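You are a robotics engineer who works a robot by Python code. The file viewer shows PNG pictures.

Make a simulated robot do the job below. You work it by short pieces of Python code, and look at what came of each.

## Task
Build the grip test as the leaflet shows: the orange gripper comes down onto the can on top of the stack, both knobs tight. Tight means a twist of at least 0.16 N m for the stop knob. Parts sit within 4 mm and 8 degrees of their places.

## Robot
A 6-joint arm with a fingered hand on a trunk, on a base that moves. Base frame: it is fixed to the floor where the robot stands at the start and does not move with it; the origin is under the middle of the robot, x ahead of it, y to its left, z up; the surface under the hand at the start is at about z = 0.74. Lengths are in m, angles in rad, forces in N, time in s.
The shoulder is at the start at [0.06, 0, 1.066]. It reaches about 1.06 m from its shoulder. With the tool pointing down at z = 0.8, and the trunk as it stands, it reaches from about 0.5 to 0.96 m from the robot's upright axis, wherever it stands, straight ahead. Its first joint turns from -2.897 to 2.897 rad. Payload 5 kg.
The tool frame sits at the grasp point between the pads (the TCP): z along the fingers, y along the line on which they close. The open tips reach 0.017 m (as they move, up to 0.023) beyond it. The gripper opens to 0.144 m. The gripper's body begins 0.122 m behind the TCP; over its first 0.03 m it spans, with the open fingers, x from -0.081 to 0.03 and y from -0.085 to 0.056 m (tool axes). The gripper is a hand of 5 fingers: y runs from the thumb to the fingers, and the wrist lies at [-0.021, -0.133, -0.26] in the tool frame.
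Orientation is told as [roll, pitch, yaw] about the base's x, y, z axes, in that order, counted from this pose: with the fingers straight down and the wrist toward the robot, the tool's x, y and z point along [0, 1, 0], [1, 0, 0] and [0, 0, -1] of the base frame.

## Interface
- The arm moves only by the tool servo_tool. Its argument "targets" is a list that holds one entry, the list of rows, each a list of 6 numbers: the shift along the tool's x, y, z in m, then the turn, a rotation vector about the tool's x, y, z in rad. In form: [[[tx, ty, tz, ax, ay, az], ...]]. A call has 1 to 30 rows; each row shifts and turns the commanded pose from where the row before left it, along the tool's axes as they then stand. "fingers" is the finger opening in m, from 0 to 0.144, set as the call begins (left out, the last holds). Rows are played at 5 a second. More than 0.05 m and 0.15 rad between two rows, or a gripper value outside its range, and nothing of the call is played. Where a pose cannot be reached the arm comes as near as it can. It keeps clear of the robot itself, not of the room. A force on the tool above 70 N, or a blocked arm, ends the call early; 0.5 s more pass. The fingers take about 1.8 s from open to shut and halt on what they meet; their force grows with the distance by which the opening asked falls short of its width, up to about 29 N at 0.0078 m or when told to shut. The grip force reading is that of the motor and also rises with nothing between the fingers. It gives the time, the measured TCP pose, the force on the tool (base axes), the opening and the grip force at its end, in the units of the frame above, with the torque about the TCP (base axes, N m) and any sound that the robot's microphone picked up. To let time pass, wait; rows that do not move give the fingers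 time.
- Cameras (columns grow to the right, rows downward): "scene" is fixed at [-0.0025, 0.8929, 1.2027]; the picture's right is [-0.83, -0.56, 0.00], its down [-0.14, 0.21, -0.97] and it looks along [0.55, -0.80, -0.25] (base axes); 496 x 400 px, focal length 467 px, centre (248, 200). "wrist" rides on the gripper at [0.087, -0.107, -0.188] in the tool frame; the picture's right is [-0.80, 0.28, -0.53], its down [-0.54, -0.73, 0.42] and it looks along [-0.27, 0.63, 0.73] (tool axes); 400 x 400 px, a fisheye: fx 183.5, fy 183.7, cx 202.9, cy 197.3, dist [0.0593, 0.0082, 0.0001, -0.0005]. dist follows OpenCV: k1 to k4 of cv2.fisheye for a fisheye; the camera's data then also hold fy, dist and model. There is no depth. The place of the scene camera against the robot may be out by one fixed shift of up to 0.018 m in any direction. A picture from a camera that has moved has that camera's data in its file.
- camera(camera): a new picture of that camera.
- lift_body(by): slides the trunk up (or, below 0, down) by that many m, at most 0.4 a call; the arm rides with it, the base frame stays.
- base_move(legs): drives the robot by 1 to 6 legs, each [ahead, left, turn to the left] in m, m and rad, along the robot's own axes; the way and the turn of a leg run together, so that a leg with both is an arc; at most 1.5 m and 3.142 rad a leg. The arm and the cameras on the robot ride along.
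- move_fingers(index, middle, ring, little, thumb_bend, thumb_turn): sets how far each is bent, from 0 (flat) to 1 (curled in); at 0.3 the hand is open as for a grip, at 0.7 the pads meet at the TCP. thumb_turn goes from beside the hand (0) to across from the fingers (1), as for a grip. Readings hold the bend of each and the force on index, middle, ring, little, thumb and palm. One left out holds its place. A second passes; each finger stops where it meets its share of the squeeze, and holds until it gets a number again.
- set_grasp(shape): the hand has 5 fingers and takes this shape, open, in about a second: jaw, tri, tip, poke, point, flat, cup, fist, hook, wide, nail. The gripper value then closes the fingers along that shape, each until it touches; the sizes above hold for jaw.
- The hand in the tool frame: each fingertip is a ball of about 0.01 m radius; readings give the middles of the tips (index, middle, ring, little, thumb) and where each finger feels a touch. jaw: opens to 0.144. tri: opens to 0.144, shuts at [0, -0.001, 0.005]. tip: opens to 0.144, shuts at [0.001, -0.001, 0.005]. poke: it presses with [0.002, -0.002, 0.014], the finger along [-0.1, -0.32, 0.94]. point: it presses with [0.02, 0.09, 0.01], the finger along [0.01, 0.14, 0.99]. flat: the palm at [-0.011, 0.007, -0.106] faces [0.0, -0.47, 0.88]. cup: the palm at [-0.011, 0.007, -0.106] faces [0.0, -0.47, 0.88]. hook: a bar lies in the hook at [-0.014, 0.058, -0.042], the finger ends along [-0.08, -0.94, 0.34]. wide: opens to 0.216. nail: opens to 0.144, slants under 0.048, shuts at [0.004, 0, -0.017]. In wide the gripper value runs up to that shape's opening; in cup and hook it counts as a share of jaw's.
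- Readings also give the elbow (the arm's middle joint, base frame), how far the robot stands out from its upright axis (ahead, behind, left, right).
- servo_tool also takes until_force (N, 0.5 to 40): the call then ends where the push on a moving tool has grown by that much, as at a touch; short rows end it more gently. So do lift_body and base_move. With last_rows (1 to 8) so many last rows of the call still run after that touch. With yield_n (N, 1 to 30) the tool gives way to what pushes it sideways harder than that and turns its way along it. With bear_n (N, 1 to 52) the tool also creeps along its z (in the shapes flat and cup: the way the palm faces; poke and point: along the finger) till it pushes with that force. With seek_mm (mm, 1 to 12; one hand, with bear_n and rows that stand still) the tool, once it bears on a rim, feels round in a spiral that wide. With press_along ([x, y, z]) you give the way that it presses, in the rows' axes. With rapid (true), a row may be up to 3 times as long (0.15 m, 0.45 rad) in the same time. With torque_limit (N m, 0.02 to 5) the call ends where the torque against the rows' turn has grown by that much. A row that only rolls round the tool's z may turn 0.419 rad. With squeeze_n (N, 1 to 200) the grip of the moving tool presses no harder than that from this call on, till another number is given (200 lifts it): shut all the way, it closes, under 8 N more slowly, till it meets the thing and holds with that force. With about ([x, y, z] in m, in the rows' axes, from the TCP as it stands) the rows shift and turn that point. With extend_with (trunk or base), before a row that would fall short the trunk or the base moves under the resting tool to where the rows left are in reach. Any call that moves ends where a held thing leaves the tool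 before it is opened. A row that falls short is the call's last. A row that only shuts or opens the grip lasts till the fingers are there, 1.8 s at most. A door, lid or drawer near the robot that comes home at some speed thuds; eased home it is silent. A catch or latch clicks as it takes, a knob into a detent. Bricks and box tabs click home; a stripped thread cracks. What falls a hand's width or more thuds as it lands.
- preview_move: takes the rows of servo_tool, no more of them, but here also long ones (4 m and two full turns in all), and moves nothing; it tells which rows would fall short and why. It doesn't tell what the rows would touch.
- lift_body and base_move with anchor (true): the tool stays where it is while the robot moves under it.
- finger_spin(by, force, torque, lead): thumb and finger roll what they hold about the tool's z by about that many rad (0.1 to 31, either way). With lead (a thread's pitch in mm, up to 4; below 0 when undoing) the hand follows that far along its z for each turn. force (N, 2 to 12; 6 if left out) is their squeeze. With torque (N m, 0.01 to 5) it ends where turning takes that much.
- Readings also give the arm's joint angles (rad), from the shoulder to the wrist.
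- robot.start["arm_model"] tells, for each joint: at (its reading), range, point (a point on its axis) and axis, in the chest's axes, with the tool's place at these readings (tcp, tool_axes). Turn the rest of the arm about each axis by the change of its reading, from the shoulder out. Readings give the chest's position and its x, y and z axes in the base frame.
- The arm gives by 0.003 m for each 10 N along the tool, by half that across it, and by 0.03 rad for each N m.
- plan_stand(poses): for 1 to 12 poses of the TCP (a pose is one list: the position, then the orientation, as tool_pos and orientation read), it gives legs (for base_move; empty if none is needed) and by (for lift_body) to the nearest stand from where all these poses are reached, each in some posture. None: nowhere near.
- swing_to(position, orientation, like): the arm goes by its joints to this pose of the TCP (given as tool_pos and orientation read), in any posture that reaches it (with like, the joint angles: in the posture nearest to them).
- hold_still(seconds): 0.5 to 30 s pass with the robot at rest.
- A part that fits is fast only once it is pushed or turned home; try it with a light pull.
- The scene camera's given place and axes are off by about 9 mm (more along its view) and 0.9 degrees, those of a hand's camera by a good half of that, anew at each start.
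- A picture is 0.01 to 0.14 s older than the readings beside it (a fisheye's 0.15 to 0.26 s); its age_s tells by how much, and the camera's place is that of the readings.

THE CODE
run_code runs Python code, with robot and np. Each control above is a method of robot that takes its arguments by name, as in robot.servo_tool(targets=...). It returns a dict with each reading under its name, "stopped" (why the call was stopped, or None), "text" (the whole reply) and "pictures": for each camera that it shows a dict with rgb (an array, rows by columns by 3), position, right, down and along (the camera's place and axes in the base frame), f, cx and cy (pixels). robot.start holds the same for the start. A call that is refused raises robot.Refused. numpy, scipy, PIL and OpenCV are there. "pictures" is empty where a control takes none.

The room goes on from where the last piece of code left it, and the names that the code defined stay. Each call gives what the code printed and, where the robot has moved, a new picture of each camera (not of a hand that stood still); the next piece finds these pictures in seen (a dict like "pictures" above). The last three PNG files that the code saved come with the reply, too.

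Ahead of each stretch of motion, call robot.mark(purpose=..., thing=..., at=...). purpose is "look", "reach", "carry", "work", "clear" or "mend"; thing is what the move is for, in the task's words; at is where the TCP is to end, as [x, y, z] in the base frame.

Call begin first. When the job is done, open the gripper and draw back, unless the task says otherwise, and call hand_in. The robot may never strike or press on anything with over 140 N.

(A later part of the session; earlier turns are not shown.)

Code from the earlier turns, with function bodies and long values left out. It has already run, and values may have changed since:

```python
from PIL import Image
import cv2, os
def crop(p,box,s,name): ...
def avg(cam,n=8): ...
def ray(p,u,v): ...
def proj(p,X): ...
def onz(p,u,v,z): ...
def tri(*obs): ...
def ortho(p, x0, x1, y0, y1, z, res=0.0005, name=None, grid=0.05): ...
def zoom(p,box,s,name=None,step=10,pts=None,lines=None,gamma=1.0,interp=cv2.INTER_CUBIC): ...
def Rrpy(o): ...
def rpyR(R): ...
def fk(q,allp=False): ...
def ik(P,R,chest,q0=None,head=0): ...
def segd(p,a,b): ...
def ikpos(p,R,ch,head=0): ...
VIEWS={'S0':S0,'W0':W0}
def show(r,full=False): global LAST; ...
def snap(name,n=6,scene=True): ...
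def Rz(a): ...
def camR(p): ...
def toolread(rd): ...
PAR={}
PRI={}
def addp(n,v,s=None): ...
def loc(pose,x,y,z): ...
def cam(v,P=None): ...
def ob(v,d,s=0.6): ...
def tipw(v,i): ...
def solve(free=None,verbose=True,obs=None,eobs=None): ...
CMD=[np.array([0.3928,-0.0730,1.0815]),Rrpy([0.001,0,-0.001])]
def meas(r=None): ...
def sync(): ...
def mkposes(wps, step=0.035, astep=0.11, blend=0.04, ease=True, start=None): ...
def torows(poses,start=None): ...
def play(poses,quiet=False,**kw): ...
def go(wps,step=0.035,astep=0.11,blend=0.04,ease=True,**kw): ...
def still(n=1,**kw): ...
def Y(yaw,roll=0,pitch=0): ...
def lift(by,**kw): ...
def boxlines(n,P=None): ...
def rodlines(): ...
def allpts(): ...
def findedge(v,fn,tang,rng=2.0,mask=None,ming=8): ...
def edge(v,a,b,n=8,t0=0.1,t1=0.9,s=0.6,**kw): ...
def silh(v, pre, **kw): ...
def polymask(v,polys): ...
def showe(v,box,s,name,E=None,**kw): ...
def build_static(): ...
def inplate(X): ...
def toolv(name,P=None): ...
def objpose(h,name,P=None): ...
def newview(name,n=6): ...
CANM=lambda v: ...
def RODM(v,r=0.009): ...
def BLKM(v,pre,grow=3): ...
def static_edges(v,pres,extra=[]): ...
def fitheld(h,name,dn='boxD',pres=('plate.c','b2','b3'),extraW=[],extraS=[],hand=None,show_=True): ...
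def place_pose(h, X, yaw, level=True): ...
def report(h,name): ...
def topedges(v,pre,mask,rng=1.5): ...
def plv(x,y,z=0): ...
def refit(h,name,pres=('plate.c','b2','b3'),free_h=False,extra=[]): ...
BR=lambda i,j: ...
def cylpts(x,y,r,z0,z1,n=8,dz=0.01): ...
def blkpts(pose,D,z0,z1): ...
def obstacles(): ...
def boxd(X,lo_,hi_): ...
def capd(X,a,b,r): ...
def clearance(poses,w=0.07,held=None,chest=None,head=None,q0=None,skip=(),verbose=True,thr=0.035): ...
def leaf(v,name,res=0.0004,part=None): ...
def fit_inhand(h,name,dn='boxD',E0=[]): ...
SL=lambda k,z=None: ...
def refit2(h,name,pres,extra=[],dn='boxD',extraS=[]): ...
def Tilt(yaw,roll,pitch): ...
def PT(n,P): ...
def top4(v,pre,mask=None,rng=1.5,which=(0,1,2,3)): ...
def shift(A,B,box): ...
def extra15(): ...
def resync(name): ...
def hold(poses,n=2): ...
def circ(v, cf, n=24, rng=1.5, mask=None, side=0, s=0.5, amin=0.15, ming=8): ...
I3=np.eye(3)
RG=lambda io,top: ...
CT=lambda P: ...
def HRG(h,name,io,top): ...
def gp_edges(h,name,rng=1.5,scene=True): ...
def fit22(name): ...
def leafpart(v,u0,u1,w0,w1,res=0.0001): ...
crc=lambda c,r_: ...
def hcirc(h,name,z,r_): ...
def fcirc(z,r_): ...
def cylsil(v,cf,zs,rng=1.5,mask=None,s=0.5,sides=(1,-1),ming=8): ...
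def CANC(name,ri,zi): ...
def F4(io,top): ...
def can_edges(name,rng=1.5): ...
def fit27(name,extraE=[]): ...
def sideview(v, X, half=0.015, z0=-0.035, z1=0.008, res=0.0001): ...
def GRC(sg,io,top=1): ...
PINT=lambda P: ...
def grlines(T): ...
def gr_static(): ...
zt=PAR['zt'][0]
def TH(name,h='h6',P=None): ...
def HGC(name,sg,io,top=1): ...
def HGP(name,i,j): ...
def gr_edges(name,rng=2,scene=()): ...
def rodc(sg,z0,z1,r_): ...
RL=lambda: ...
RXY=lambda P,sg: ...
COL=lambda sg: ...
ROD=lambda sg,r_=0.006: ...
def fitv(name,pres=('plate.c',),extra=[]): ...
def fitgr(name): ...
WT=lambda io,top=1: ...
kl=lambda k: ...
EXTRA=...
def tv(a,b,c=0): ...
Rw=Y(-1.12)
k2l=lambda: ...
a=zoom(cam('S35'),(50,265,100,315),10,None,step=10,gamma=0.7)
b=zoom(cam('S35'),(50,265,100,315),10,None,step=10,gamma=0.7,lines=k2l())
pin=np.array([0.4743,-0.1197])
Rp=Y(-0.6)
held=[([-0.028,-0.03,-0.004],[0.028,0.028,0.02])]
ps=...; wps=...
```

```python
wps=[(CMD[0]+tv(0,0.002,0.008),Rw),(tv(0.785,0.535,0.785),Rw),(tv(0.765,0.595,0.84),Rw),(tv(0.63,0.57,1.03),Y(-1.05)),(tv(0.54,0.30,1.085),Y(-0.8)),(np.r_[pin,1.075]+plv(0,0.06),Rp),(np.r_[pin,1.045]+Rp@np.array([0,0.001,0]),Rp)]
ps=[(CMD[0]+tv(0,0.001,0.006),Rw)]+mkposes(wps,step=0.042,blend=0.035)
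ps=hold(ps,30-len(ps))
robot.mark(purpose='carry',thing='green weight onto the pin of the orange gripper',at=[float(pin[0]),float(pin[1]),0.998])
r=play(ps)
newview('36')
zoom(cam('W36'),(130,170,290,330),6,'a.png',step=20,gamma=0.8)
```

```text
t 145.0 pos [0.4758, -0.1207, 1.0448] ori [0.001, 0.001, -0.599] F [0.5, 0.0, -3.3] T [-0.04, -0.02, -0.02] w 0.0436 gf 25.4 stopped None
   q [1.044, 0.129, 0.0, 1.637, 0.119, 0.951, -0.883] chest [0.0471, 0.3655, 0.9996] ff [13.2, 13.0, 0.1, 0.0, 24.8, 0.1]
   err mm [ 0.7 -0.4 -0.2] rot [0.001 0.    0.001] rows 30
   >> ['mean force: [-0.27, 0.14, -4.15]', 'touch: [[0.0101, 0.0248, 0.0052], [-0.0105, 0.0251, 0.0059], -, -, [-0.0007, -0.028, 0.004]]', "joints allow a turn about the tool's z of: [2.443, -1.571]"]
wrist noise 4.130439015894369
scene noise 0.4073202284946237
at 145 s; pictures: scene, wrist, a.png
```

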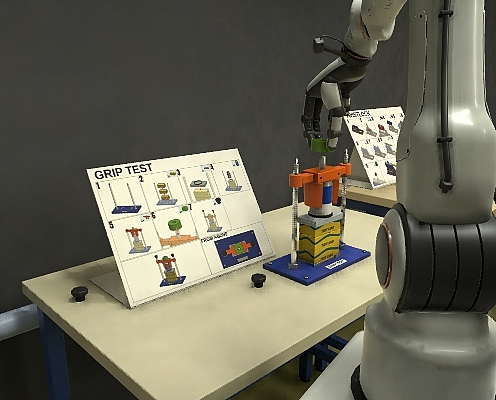

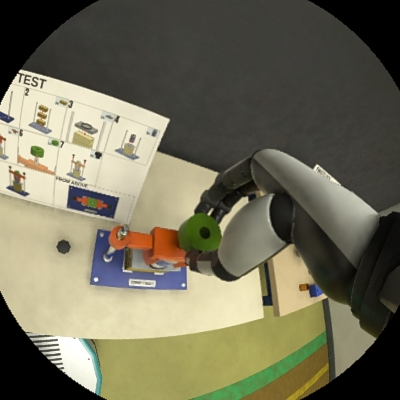

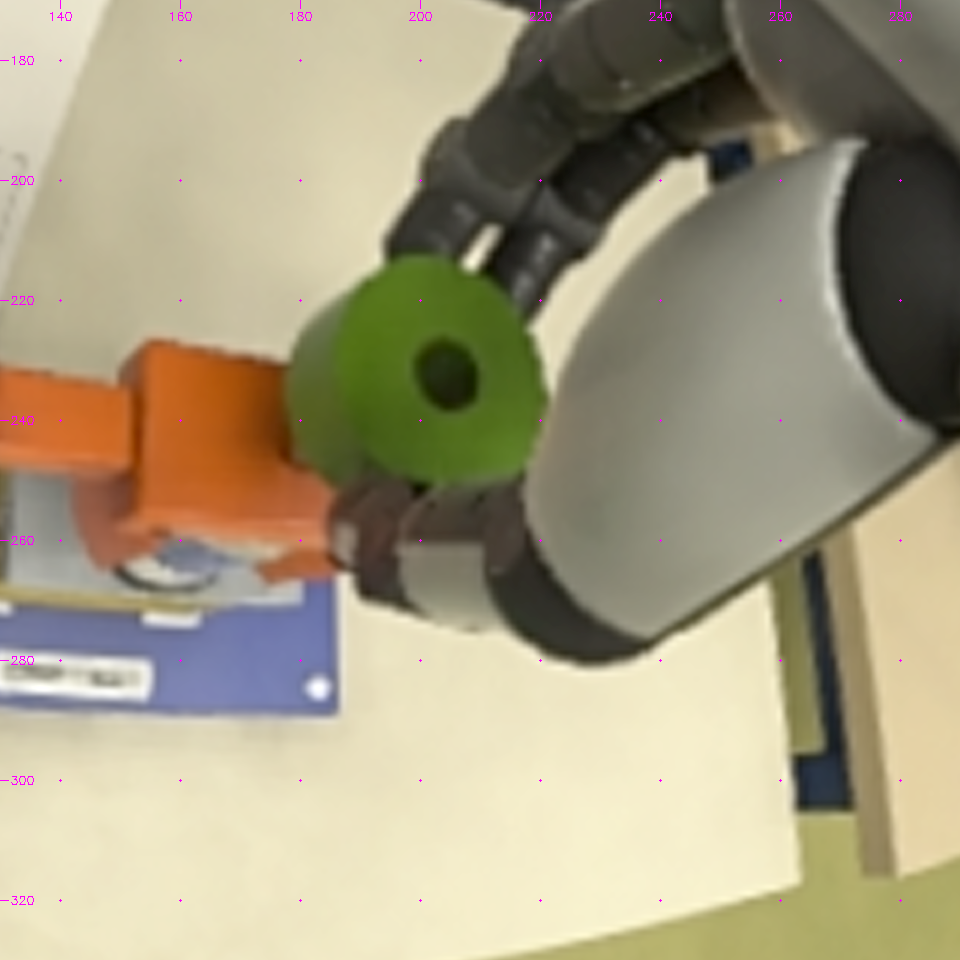

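```python
print(PAR['grD'],PAR['grR'],PAR['h6'])
addp('h7',[0,-0.0015,0.0197,0,0,0],[0.003,0.003,0.001,0.03,0.03,0.001])
c=cam('W36')
o,R=objpose('h7','36')
def wl(name):
    o,R=objpose('h7',name); a=np.linspace(0,2*np.pi,33); d=np.c_[np.cos(a),np.sin(a),0*a]
    return [o+(d*r_+[0,0,z])@R.T for r_,z in((PAR['wtD'][0],0),(PAR['wtD'][0],PAR['wtD'][2]),(PAR['wtD'][1],PAR['wtD'][2]))]
pl=[crc(np.r_[pin,z],0.007) for z in (0.978,1.01)]
zoom(c,(100,190,240,310),7,'a.png',step=20,lines=wl('36')+pl+[crc(np.r_[PAR['rods'][:2],1.015],0.004)])
a=zoom(cam('S36'),(285,125,360,200),10,'b.png',step=10,lines=wl('36')+pl)
a=zoom(cam('S36'),(285,125,360,200),10,'c.png',step=10)
```

```text
[0.0453146  0.08814624 0.08436144 0.08536019 0.11625119] [0.01459135 0.00640873 0.02606408 0.007     ] [ 0.00080821 -0.00298356  0.07483281 -0.00519457  0.00447376  0.00511179]
at 145 s; pictures: a.png, b.png, c.png
```

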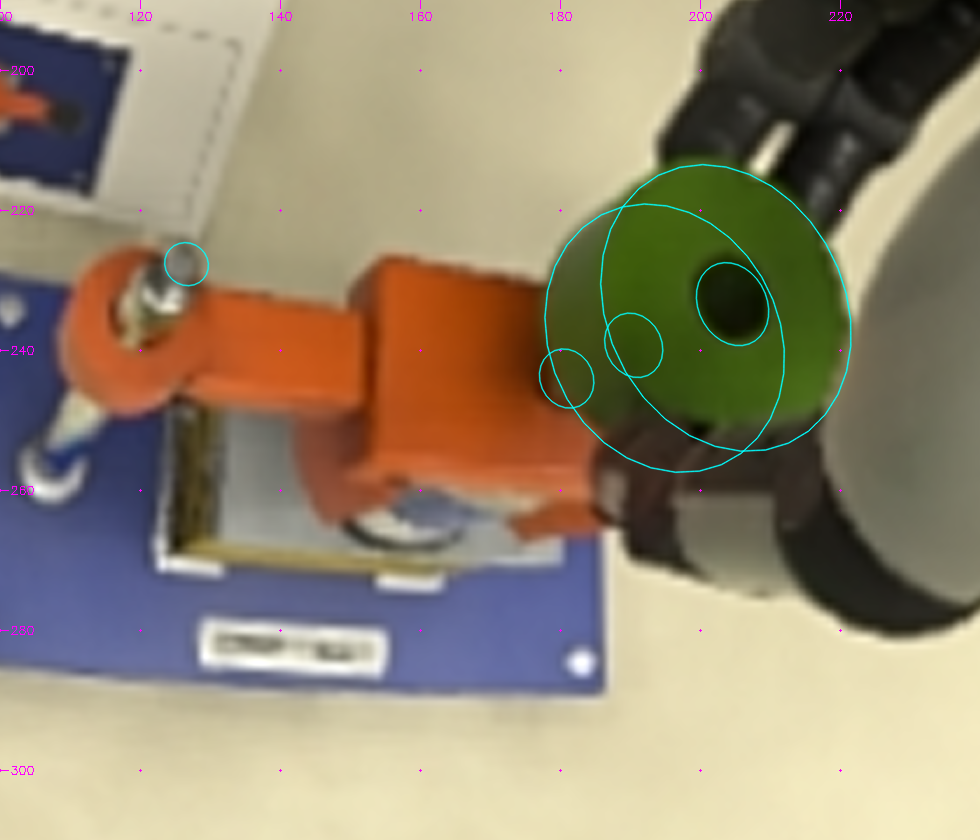

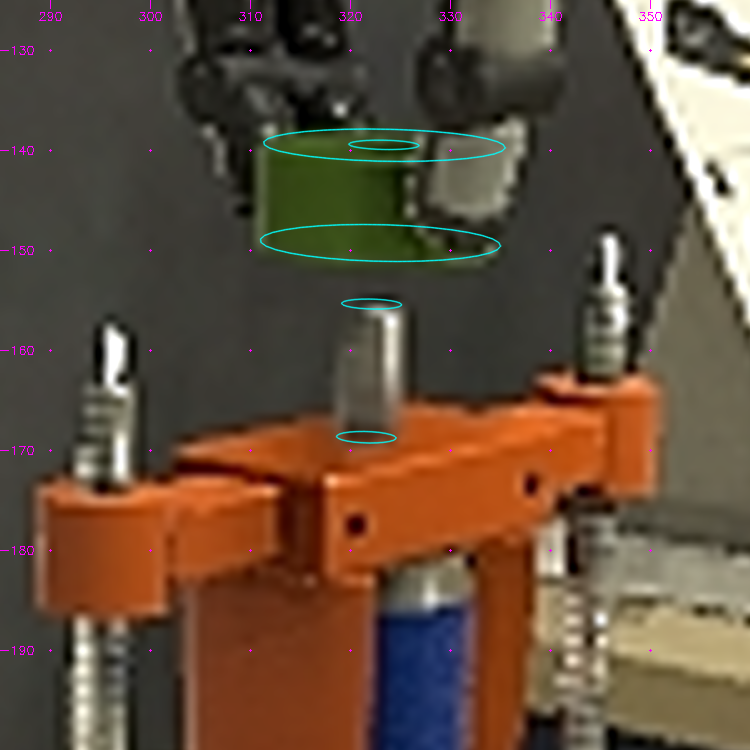

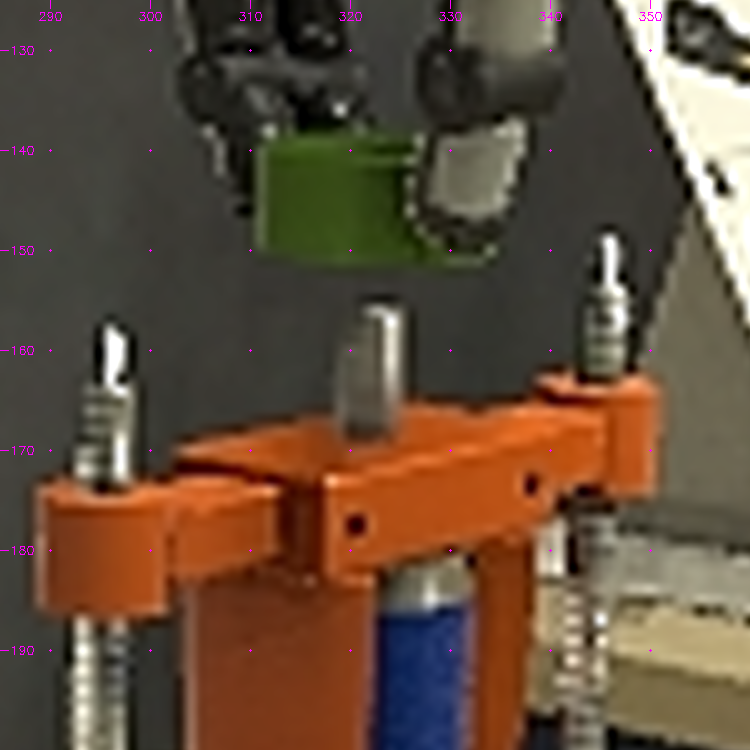

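```python
def HW(name,io,top):
    def cf(P):
        o,R=objpose('h7',name,P); return o+R[:,2]*top*P['wtD'][2],R,P['wtD'][io]
    return cf
addp('pin',pin,0.0012); addp('pinR',[0.007],0.001)
PIN=lambda P:(np.r_[P['pin'],0.978],I3,P['pinR'][0])
thumb=[(184,250),(200,248),(216,247),(222,230),(260,230),(260,290),(184,290)]
for it in range(2):
    mW=polymask('W36',[thumb])
    E=circ('W36',HW('36',0,1),n=40,mask=mW,ming=5)+circ('W36',HW('36',1,1),n=16,ming=5)+circ('W36',HW('36',0,0),n=40,mask=mW,side=-1,amin=0.05,ming=5)
    E+=circ('W35',HW('35',1,1),n=16,ming=3)
    E+=cylsil('S36',HW('36',0,0),np.linspace(0.004,0.02,6),mask=polymask('S36',[[(324,125),(345,125),(345,155),(324,155)]]),ming=4)
    E+=cylsil('S36',PIN,np.linspace(0.012,0.028,6),ming=4)
    blk=[(100,215),(135,215),(222,205),(230,285),(186,270),(120,272),(100,268)]
    E+=static_edges('W36',('plate.c',),[blk])
    E+=circ('W36',ROD(1,0.004),n=12,ming=5,s=0.8)
    solve(['h7','vW36','pin','pinR','wtD'],obs=[],eobs=E,verbose=it==1)
showe('W36',np.array((80,190,240,310)),6,'a.png',E,step=20)
showe('S36',np.array((300,125,350,175)),14,'b.png',E)
o,R=report('h7','36'); print(o[:2]-PAR['pin'], inplate(np.r_[PAR['pin'],1]))
```

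```text
rms 0.5055923085173784 130
h7 [ 0.0007 -0.0012  0.0198  0.0186 -0.008  -0.    ] +- [0.0006 0.0007 0.001  0.0185 0.013  0.001 ]
vW36 [ 0.0004 -0.0004 -0.0004 -0.0017  0.0002 -0.0003] +- [0.0005 0.0005 0.0007 0.0013 0.0012 0.0014]
pin [ 0.4744 -0.1197] +- [0.0006 0.0011]
pinR [0.0075] +- [0.0004]
wtD [0.0281 0.0082 0.0238] +- [0.0004 0.0002 0.0008]
held at [ -0.5  -0.9 283.5] rpy rel plate [-0.009  0.018 -0.379]
[-0.000649   -0.00035135] [ 1.77607339e-05 -4.59373149e-04  2.59026283e-01]
at 145 s; pictures: a.png, b.png
```

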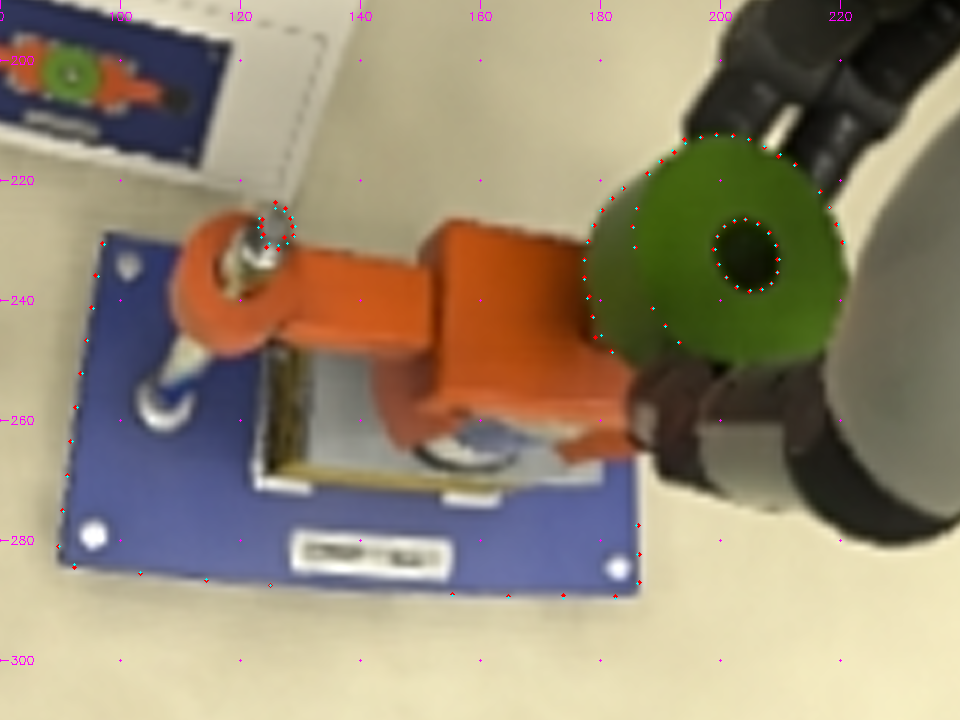

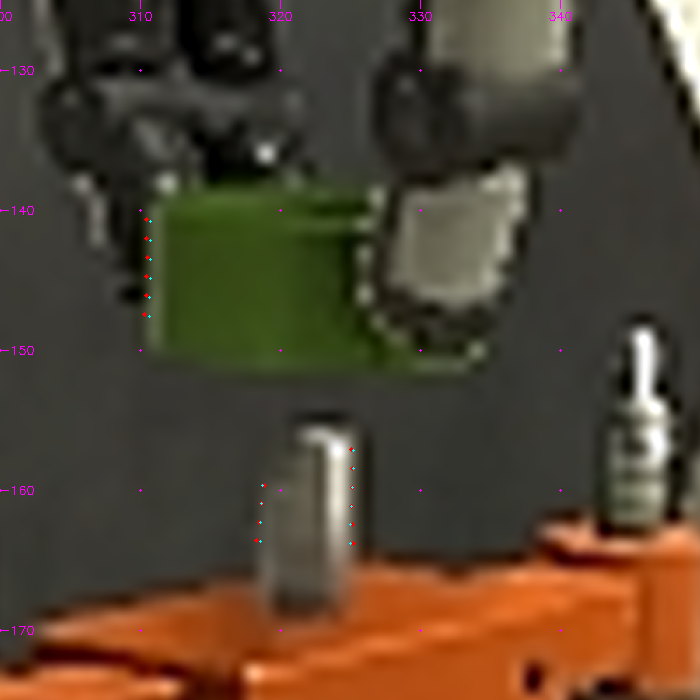

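```python
resync('36')
d=np.r_[PAR['pin']-o[:2],0]*0.8
P0=CMD[0].copy()
ps=[(P0+d*min(1,(i+1)/2)+[0,0,-z],CMD[1].copy()) for i,z in enumerate(np.r_[np.arange(0.005,0.046,0.005),0.048,0.051])]
r=play(ps,until_force=5)
print(r['text'].split('\n')[0:3])
newview('37')
zoom(cam('S37'),(285,130,360,205),10,'b.png',step=10,lines=wl('37'))
o,R=report('h7','37')
```

```text
t 147.8 pos [0.4739, -0.1212, 0.9996] ori [0.001, 0.001, -0.599] F [-0.1, -0.2, -2.1] T [-0.03, -0.02, -0.04] w 0.0436 gf 25.4 stopped stopped in row 11: the force on the tool changed by as much as was asked; the commanded pose now lies on the row's line, as far along as the tool got
   q [1.044, 0.145, 0.0, 1.726, 0.194, 0.834, -0.906] chest [0.047, 0.3656, 0.9995] ff [13.6, 13.1, 0.0, 0.0, 25.2, 0.1]
   err mm [-0.9 -0.3  6.3] rot [0.001 0.    0.001] rows 11
   >> ['touch: [[0.0107, 0.0248, 0.0051], [-0.0101, 0.0255, 0.0059], -, -, [-0.0011, -0.0282, 0.0035]]', "joints allow a turn about the tool's z of: [2.618, -1.571]", "stopped in row 11: the force on the tool changed by as much as was asked; the commanded pose now lies on the row's line, as far along as the tool got"]
['t: 147.8', 'tool_pos: [0.4739, -0.1212, 0.9996]', 'orientation: [0.001, 0.001, -0.599]']
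wrist noise 4.061888114248127
scene noise 0.40777637768817204
held at [ -0.9   1.3 237.7] rpy rel plate [-0.006  0.018 -0.379]
at 148 s; pictures: scene, wrist, b.png
```

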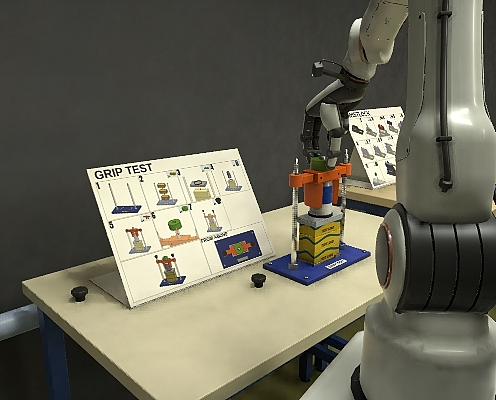

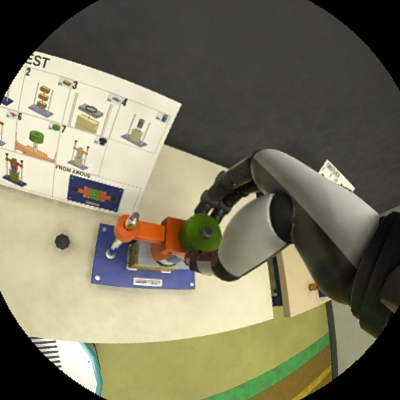

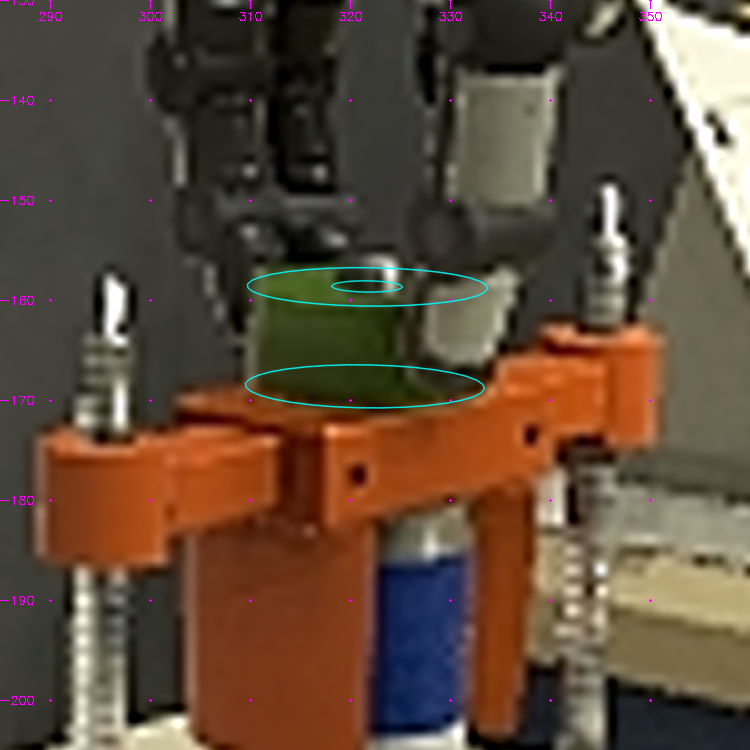

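```python
def topview(v,X,half=0.025,res=0.000125,gamma=0.6):
    c=cam(v); a,b=np.meshgrid(np.arange(half,-half,-res),np.arange(half,-half,-res))
    P_=X+np.stack([b,a,0*a],-1)   # up=+x, left=+y
    uv=proj(c,P_).astype(np.float32); im=cv2.remap(VIEWS[v]['rgb'],uv[...,0],uv[...,1],cv2.INTER_CUBIC)
    im=(255*(im/255.)**gamma).astype(np.uint8); n=im.shape[0]
    cv2.drawMarker(im,(n//2,n//2),(255,0,0),cv2.MARKER_CROSS,9,1); cv2.putText(im,v,(5,15),0,0.5,(255,0,0))
    return im
for k,fn in(('k1','a.png'),('k2','b.png')):
    X=np.r_[PAR[k],zt+0.022]; L=[]
    for v in VIEWS:
        if v[0]!='W': continue
        c=cam(v); uv=proj(c,X); D=np.linalg.norm(X-c['position'])
        if np.hypot(*(uv-200))<190 and (X-c['position'])@c['along']>0:
            px=VIEWS[v]['rgb'][int(uv[1]),int(uv[0])]
            L.append((round(D,3),v,uv.round(),px))
    L.sort(key=lambda t:t[0]); print(k,L[:12])
    ims=[topview(l[1],X,res=0.0002) for l in L[:12]]
    while len(ims)%4: ims.append(ims[0]*0)
    Image.fromarray(np.vstack([np.hstack(ims[i:i+4]) for i in range(0,len(ims),4)])).save(fn)
```

```text
k1 [(np.float64(0.268), 'W8', array([ 75., 155.]), array([54, 52, 48], dtype=uint8)), (np.float64(0.273), 'W6', array([ 76., 160.]), array([54, 54, 50], dtype=uint8)), (np.float64(0.273), 'W7', array([ 76., 158.]), array([53, 52, 48], dtype=uint8)), (np.float64(0.297), 'W12', array([ 79., 167.]), array([54, 52, 48], dtype=uint8)), (np.float64(0.297), 'W13', array([ 78., 166.]), array([52, 50, 46], dtype=uint8)), (np.float64(0.304), 'W11', array([ 77., 168.]), array([56, 54, 50], dtype=uint8)), (np.float64(0.316), 'W3', array([124., 115.]), array([46, 46, 42], dtype=uint8)), (np.float64(0.318), 'W4', array([108., 146.]), array([53, 52, 47], dtype=uint8)), (np.float64(0.325), 'W5', array([110.,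 136.]), array([50, 48, 45], dtype=uint8)), (np.float64(0.326), 'W18', array([ 76., 172.]), array([59, 58, 52], dtype=uint8)), (np.float64(0.335), 'W10', array([236., 216.]), array([124, 116,  98], dtype=uint8)), (np.float64(0.336), 'W24', array([ 68., 186.]), array([56, 54, 50], dtype=uint8))]
k2 [(np.float64(0.258), 'W35', array([232., 280.]), array([42, 49, 39], dtype=uint8)), (np.float64(0.294), 'W34', array([222., 278.]), array([23, 23, 18], dtype=uint8)), (np.float64(0.507), 'W20', array([169.,  69.]), array([33, 34, 26], dtype=uint8)), (np.float64(0.514), 'W30', array([266., 248.]), array([181, 179, 160], dtype=uint8)), (np.float64(0.517), 'W29', array([264., 249.]), array([183, 181, 162], dtype=uint8)), (np.float64(0.529), 'W19', array([160.,  85.]), array([32, 32, 28], dtype=uint8)), (np.float64(0.534), 'W21', array([158.,  88.]), array([30, 31, 25], dtype=uint8)), (np.float64(0.577), 'W33', array([ 91., 196.]), array([44, 43, 39], dtype=uint8)), (np.float64(0.675), 'W32', array([47., 93.]), array([235, 228, 198], dtype=uint8)), (np.float64(0.72), 'W31', array([ 47., 110.]), array([230, 222, 194], dtype=uint8)), (np.float64(0.769), 'W0', array([ 61., 114.]), array([226, 218, 190], dtype=uint8)), (np.float64(0.805), 'W1', array([104., 110.]), array([222, 214, 189], dtype=uint8))]
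at 148 s; pictures: a.png, b.png
```

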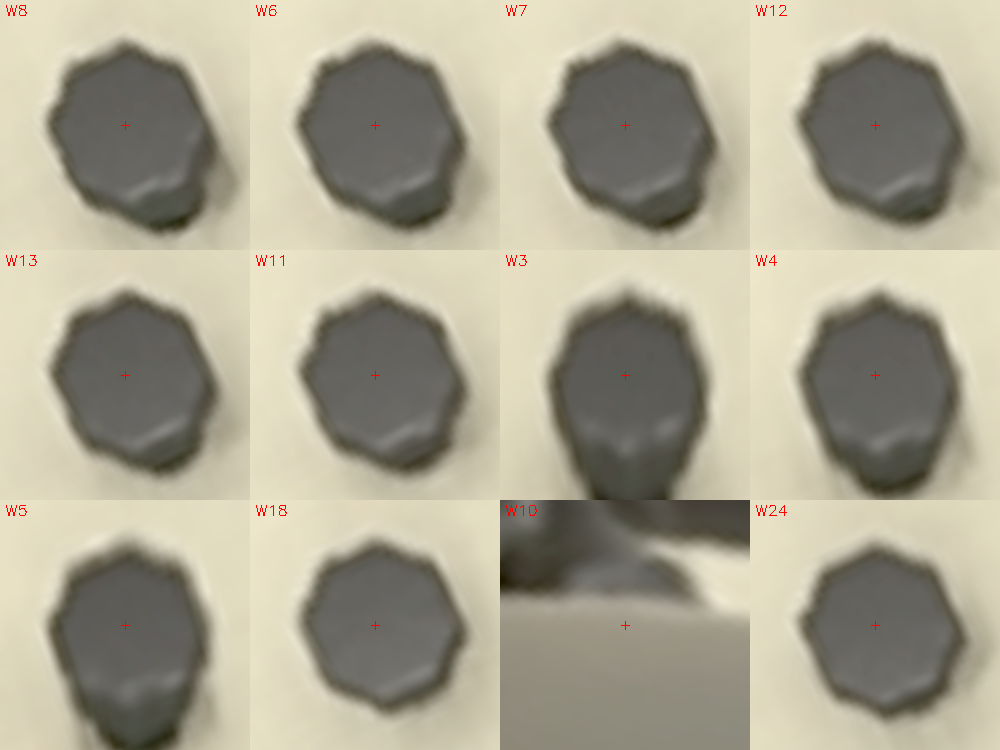

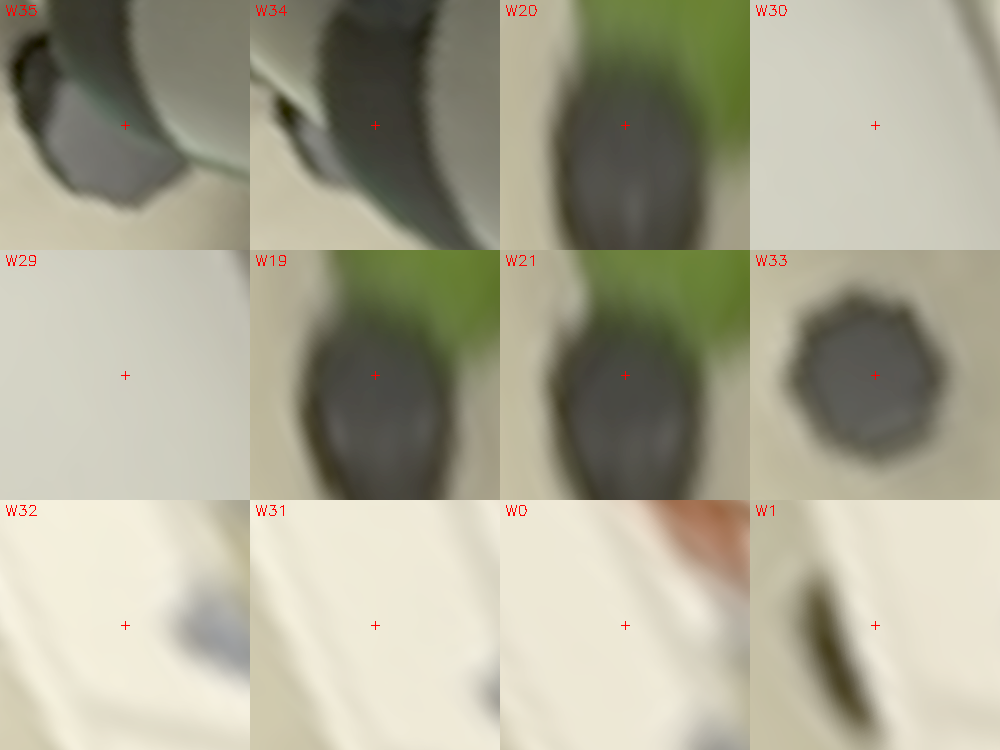

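```python
addp('k1a',[0.0],0.3); addp('k2a',[0.14],0.3); addp('kO',[0.0165,0.022,0.013],[0.002,0.002,0.003])
PRI['k1']=(PAR['k1'].copy(),np.array([0.004,0.004])); PRI['k2']=(PAR['k2'].copy(),np.array([0.004,0.004]))
def KF(k): return lambda P:(np.r_[P[k],P['zt'][0]],Rz(P[k+'a'][0]))
def octv(kf,P,lev=1):
    o,R=kf(P); a=np.arange(9)*np.pi/4
    return o+np.c_[P['kO'][0]*np.cos(a),P['kO'][0]*np.sin(a),0*a+P['kO'][lev]]@R.T
def octe(v,kf,mask=None,rng=1.5,near=False,ming=8,s=0.5,thr=0.1):
    E=[]; c=cam(v); V=octv(kf,PAR); o,R=kf(PAR)
    for i in range(8):
        m=(V[i]+V[i+1])/2; nrm=m-V[:8].mean(0); nrm/=np.linalg.norm(nrm); vd=m-c['position']; vd/=np.linalg.norm(vd)
        f=nrm@vd
        if f>thr*0: lev=1
        elif near and f<0: lev=2
        else: continue
        ts=np.array([0.25,0.5,0.75])[:,None]
        def mk(ts,i=i,lev=lev):
            def fn(P,c):
                V=octv(kf,P,lev); return V[i]*(1-ts)+V[i+1]*ts
            return fn
        k,uv,nr=findedge(v,mk(ts),V[i+1]-V[i],rng=rng,mask=mask,ming=ming)
        if len(k): E.append((v,mk(ts[k]),uv,nr,s))
    return E
vs=['W6','W7','W8','W11','W12','W13','W18','W24','W3','W4','W5','W36','W37']
for it in range(3):
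    E1=[]
    for v in vs: E1+=octe(v,KF('k1'),near=v in('W18','W24','W36','W37'))
    m35=polymask('W35',[[(200,250),(250,250),(250,277),(238,279),(228,283),(215,281),(200,275)]])
    E2=octe('W35',KF('k2'),mask=m35)+octe('W33',KF('k2'),near=True)
    solve(['k1','k1a','kO','k2','k2a'],obs=[],eobs=E1+E2,verbose=it==2)
def ko(k): return [octv(KF(k),PAR,1),octv(KF(k),PAR,2),crc(np.r_[PAR[k],zt],0.009)]
ims=[]
for v,k in(('W8','k1'),('W4','k1'),('W24','k1'),('W35','k2'),('S36','k1'),('S36','k2')):
    u=proj(cam(v),np.r_[PAR[k],zt+0.013]); ims.append(zoom(cam(v),(u[0]-16,u[1]-16,u[0]+16,u[1]+16),10,None,step=0,lines=ko(k),gamma=0.7)[:319,:319])
Image.fromarray(np.vstack([np.hstack(ims[:3]),np.hstack(ims[3:])])).save('a.png')
```

```text
rms 0.5524889363866128 258
k1 [0.5254 0.0782] +- [0.0002 0.0001]
k1a [0.0078] +- [0.0246]
kO [0.0165 0.0223 0.015 ] +- [0.0001 0.0004 0.0008]
k2 [0.8018 0.343 ] +- [0.0003 0.0004]
k2a [0.1354] +- [0.093]
at 148 s; pictures: a.png
```

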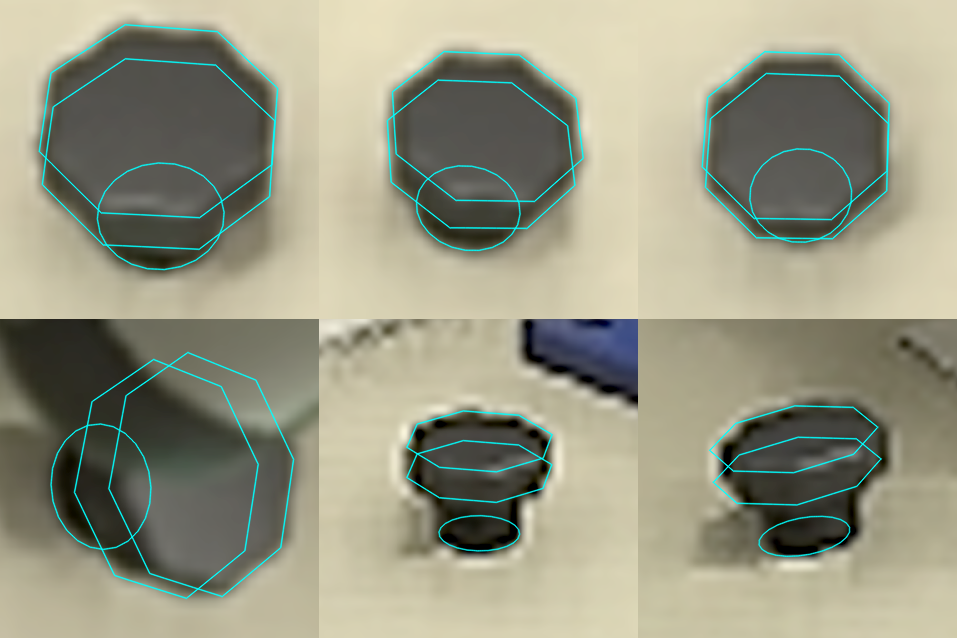

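```python
resync('37')
robot.mark(purpose='clear',thing='green weight',at=[0.485,-0.07,1.075])
r=still(2,fingers=0.074)
print(r['fingertips'])
if max(r['finger forces'])<1:
    P0=CMD[0].copy()
    r=go([(P0+[0,0,0.05],CMD[1]),(np.array([0.487,-0.06,1.075]),Y(-0.72))],step=0.025,blend=0.02)
    r=robot.set_grasp(shape='tip'); show(r); print(r['text'])
    newview('38')
    zoom(cam('S38'),(280,135,365,220),10,'b.png',step=10)
    zoom(cam('W38'),(100,150,300,350),5,'a.png',step=20)
```

```text
t 149.7 pos [0.4737, -0.1212, 0.9998] ori [0.003, 0.001, -0.599] F [-0.3, 0.1, 0.1] T [-0.02, 0.05, -0.01] w 0.0736 gf 0.1 stopped None
   q [1.044, 0.145, 0.0, 1.726, 0.195, 0.834, -0.908] chest [0.0469, 0.3656, 0.9996] ff [0.0, 0.0, 0.1, 0.0, 0.0, 0.1]
   err mm [-0.8 -2.2  1.3] rot [ 0.002 -0.001 -0.   ] rows 2
   >> ['mean force: [0.07, -0.19, -0.45]', "joints allow a turn about the tool's z of: [2.618, -1.571]"]
[[0.0125, 0.0468, 0.0061], [-0.012, 0.0471, 0.006], [-0.0352, -0.0095, -0.0784], [-0.0522, -0.0118, -0.0875], [0.0003, -0.0481, 0.0041]]
t 151.5 pos [0.4872, -0.0595, 1.0762] ori [0.001, -0.008, -0.725] F [0.0, -0.3, 0.1] T [-0.02, 0.05, -0.01] w 0.0736 gf 0.1 stopped None
   q [0.918, -0.028, 0.0, 1.738, -0.072, 0.927, -0.527] chest [0.0469, 0.3658, 0.9996] ff [0.1, 0.1, 0.0, 0.0, 0.1, 0.0]
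   err mm [0.2 0.5 1.2] rot [-0.005 -0.007 -0.005] rows 6
   >> ["joints allow a turn about the tool's z of: [2.269, -1.745]"]
t 152.4 pos [0.4871, -0.0594, 1.0762] ori [0.001, -0.008, -0.725] F [-0.6, 0.2, -0.6] T [0.04, -0.01, -0.01] w 0.1373 gf 0.0 stopped None
   q [0.92, -0.026, 0.0, 1.738, -0.072, 0.929, -0.527] chest [0.0469, 0.3659, 0.9996] ff [0.1, 0.1, 0.1, 0.1, 0.0, 0.1]
t: 152.4
tool_pos: [0.4871, -0.0594, 1.0762]
orientation: [0.001, -0.008, -0.725]
ft_force: [-0.6, 0.2, -0.6]
ft_torque: [0.04, -0.01, -0.01]
width: 0.1373
gripper_force: 0.0
shape: tip
bend: [0.3, 0.92, 0.95, 0.96, 0.34, 0.98]
finger forces: [0.1, 0.1, 0.1, 0.1, 0.0, 0.1]
fingertips: [[0.0, 0.0812, 0.0039], [-0.0114, -0.0061, -0.0637], [-0.0352, -0.0095, -0.0784], [-0.0522, -0.0118, -0.0875], [0.0003, -0.0819, 0.0033]]
joint angles: [0.92, -0.026, 0.0, 1.738, -0.072, 0.929, -0.527]
elbow: [0.1228, 0.3403, 1.3546]
trunk travel left (down, up): [-0.409, 0.181]
robot x, y, heading: [0.0417, 0.3718, -0.007]
stands out: [0.521, 0.319, 0.319, 0.511]
chest position: [0.0469, 0.3659, 0.9996]
chest axes: [[1.0, -0.0075, -0.0003], [0.0075, 1.0, 0.0005], [0.0003, -0.0005, 1.0]]
wrist noise 3.0480704719126095
scene noise 0.4083585349462366
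at 156 s; pictures: scene, wrist, b.png, a.png
```

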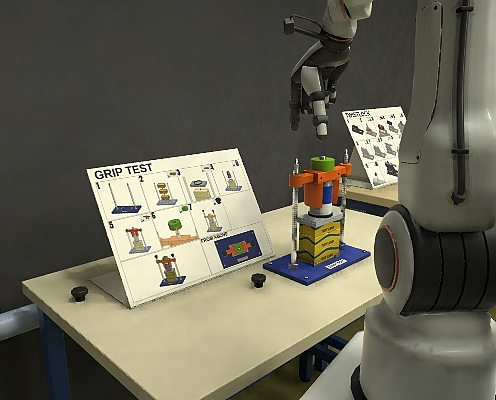

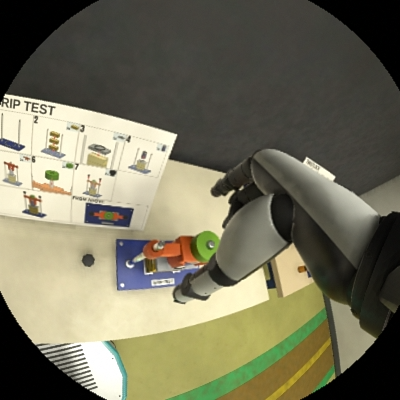

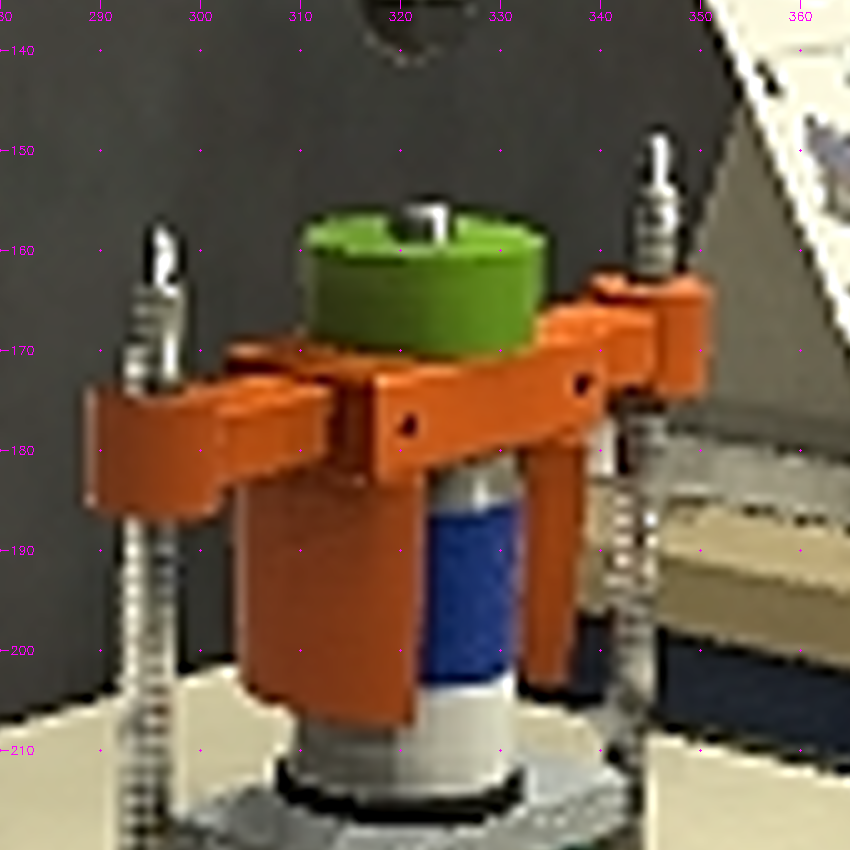

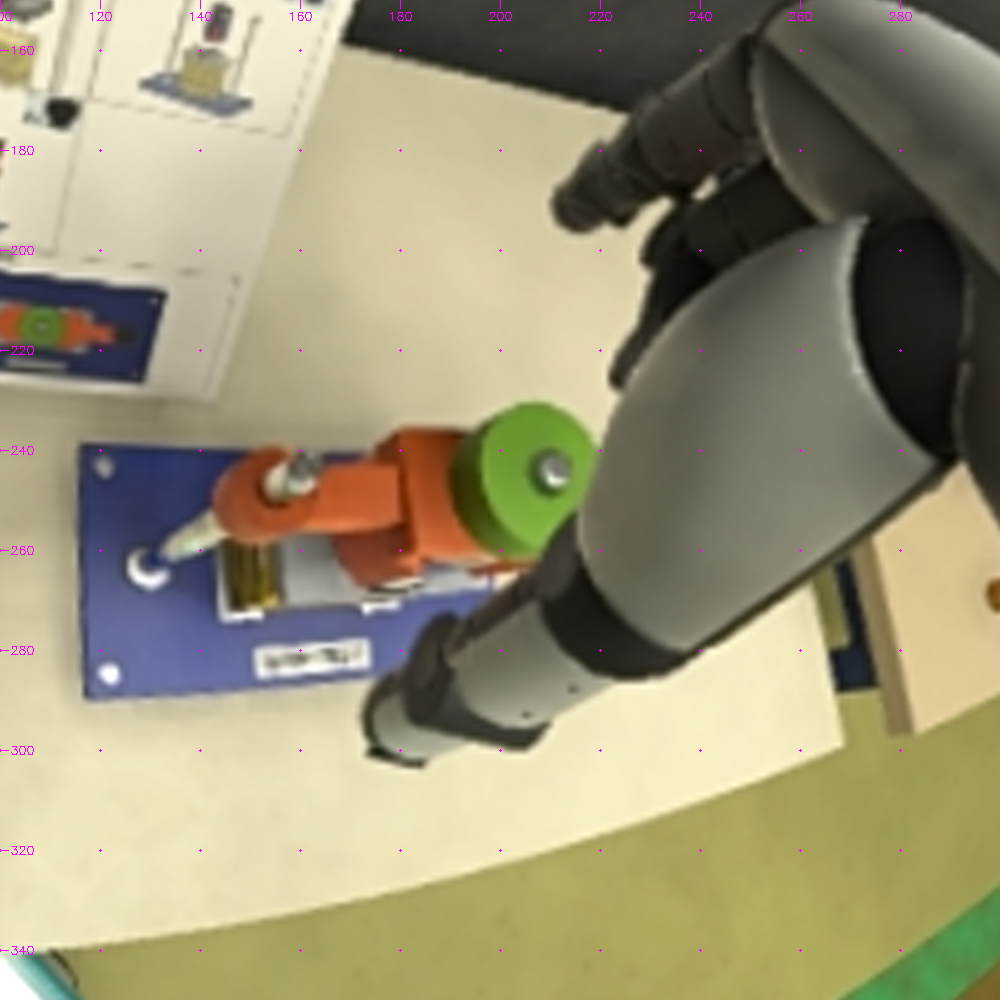

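```python
resync('38')
EXTRA['wt2']=cylpts(*PAR['pin'],0.028,0.978,1.003)
Pk=np.r_[PAR['k1'],zt+0.0233]
for yaw in(-1.17,-1.96):
    Rk=Y(yaw)
    wps=[(np.array([0.515,0.075,1.06]),Y(-0.95)),(Pk+[0,0.022,0.13],Rk),(Pk+[0,0.004,0.045],Rk),(Pk,Rk)]
    ps=mkposes(wps,step=0.04,blend=0.04); print(yaw,len(ps))
    _=clearance(ps,0.055,skip=('k1',),thr=0.05)
print(robot.preview_move(targets=[torows(mkposes([(np.array([0.515,0.075,1.06]),Y(-0.95)),(Pk+[0,0.022,0.13],Y(-1.17)),(Pk+[0,0.004,0.045],Y(-1.17)),(Pk,Y(-1.17))],step=0.04))])['text'])
```

```text
-1.17 13
clear: [((0.01, 10), ('gr2', 'palm')), ((0.019, 12), ('rodL', 'palm')), ((0.038, 1), ('rodL', 'tips')), ((0.044, 6), ('gr2', 'fing')), ((0.044, 12), ('rodL', 'fing')), ((0.047, 12), ('leaf', 'tips')), ((0.048, 5), ('gr2', 'tips'))]
q min [ 0.42 -0.21  0.    1.79 -1.46  0.48 -0.41  0.  ] max [ 0.867  0.228  0.     2.295 -0.141  0.913  1.799  0.   ] max dq [0.1  0.08 0.   0.08 0.15 0.07 0.23 0.  ]
-1.96 19
clear: [((0.037, 16), ('gr2', 'palm')), ((0.038, 2), ('rodL', 'tips')), ((0.04, 9), ('gr2', 'fing')), ((0.043, 18), ('rodL', 'fing')), ((0.043, 18), ('rodL', 'palm')), ((0.045, 7), ('gr2', 'tips'))]
q min [ 0.29 -0.21  0.    1.78 -1.13  0.89 -0.41  0.  ] max [ 0.869  0.412  0.     2.039 -0.139  1.363  1.905  0.   ] max dq [0.1  0.06 0.   0.07 0.14 0.08 0.22 0.  ]
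every row is in reach
fingertips at the last pose, as now bent (base frame): [[0.557, 0.002, 0.76], [0.511, 0.077, 0.831], [0.489, 0.073, 0.843], [0.473, 0.068, 0.852], [0.494, 0.152, 0.761]]
at 159 s; pictures: scene, wrist
```

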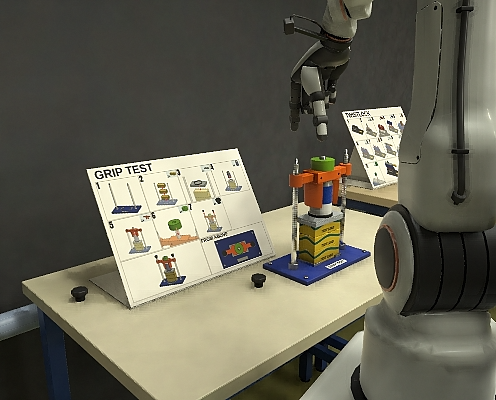

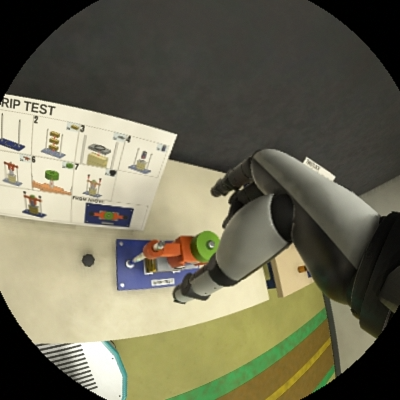

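```python
for yaw in(-1.28,-1.36):
    Rk=Y(yaw)
    wps=[(np.array([0.515,0.085,1.065]),Y(-1.0)),(Pk+tv(0,0.035,0.14),Rk),(Pk+tv(0,0.022,0.055),Rk),(Pk+[0,0,0.018],Rk),(Pk,Rk)]
    ps=mkposes(wps,step=0.04,blend=0.02); print(yaw,len(ps))
    _=clearance(ps,0.055,skip=('k1',),thr=0.05)
G=EXTRA['gr2']; print(len(G), G[np.argsort(-G[:,1])[:12]].round(3))
```

```text
-1.28 14
clear: [((0.024, 11), ('gr2', 'palm')), ((0.026, 13), ('rodL', 'palm')), ((0.04, 13), ('rodL', 'fing')), ((0.041, 2), ('rodL', 'tips'))]
q min [ 0.35 -0.23  0.    1.78 -1.4   0.57 -0.4   0.  ] max [ 0.868  0.246  0.     2.268 -0.145  0.978  1.806  0.   ] max dq [0.11 0.07 0.   0.07 0.15 0.08 0.23 0.  ]
-1.36 14
clear: [((0.03, 12), ('gr2', 'palm')), ((0.031, 13), ('rodL', 'palm')), ((0.039, 13), ('rodL', 'fing')), ((0.041, 2), ('rodL', 'tips'))]
q min [ 0.33 -0.23  0.    1.78 -1.36  0.64 -0.4   0.  ] max [ 0.868  0.261  0.     2.246 -0.145  0.983  1.815  0.   ] max dq [0.11 0.07 0.   0.07 0.15 0.08 0.23 0.  ]
200 [[ 0.483 -0.01   0.979]
 [ 0.483 -0.01   0.953]
 [ 0.483 -0.01   0.966]
 [ 0.493 -0.012  0.966]
 [ 0.493 -0.012  0.979]
 [ 0.493 -0.012  0.953]
 [ 0.503 -0.014  0.979]
 [ 0.503 -0.014  0.966]
 [ 0.503 -0.014  0.953]
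 [ 0.513 -0.016  0.966]
 [ 0.513 -0.016  0.953]
 [ 0.513 -0.016  0.979]]
at 159 s; pictures: none, as the robot has not moved
```

```python
Rk=Y(-1.3)
wps=[(np.array([0.515,0.085,1.065]),Y(-1.0)),(Pk+tv(0,0.035,0.14),Rk),(Pk+tv(0,0.022,0.055),Rk),(Pk+[0,0,0.02],Rk)]
ps=mkposes(wps,step=0.038,blend=0.025)
ps+=[(Pk+[0,0,z],Rk) for z in(0.011,0.004,0.0)]
robot.mark(purpose='reach',thing='first black knob',at=[float(x) for x in Pk])
r=play(hold(ps,2),fingers=0.052)
print(r['fingertips'])
newview('39')
zoom(cam('W39'),(160,190,250,280),10,'a.png',step=10,gamma=0.7,lines=ko('k1'),pts=[toolv('39')[0]+toolv('39')[1]@np.array([0,0,0.005])])
zoom(cam('S39'),(230,250,290,300),14,'b.png',step=10,gamma=0.7)
```

```text
t 164.0 pos [0.5244, 0.076, 0.7632] ori [-0.003, 0.001, -1.298] F [0.1, -0.3, -0.3] T [-0.02, 0.03, -0.02] w 0.0521 gf 0.1 stopped None
   q [0.426, 0.253, 0.0, 2.257, -1.391, 0.588, 1.799] chest [0.0476, 0.3678, 0.9993] ff [0.1, 0.1, 0.0, 0.0, 0.1, 0.0]
   err mm [-1.  -2.2 -1.1] rot [0.    0.003 0.002] rows 19
   >> ['mean force: [0.19, -0.13, -0.16]', "joints allow a turn about the tool's z of: [2.967, -0.524]"]
[[0.0002, 0.0364, 0.0061], [-0.0133, -0.0053, -0.0673], [-0.0353, -0.011, -0.0784], [-0.0522, -0.0118, -0.0875], [0.0002, -0.0382, 0.0038]]
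wrist noise 5.976672689495548
scene noise 0.4084803427419355
at 164 s; pictures: scene, wrist, a.png, b.png
```

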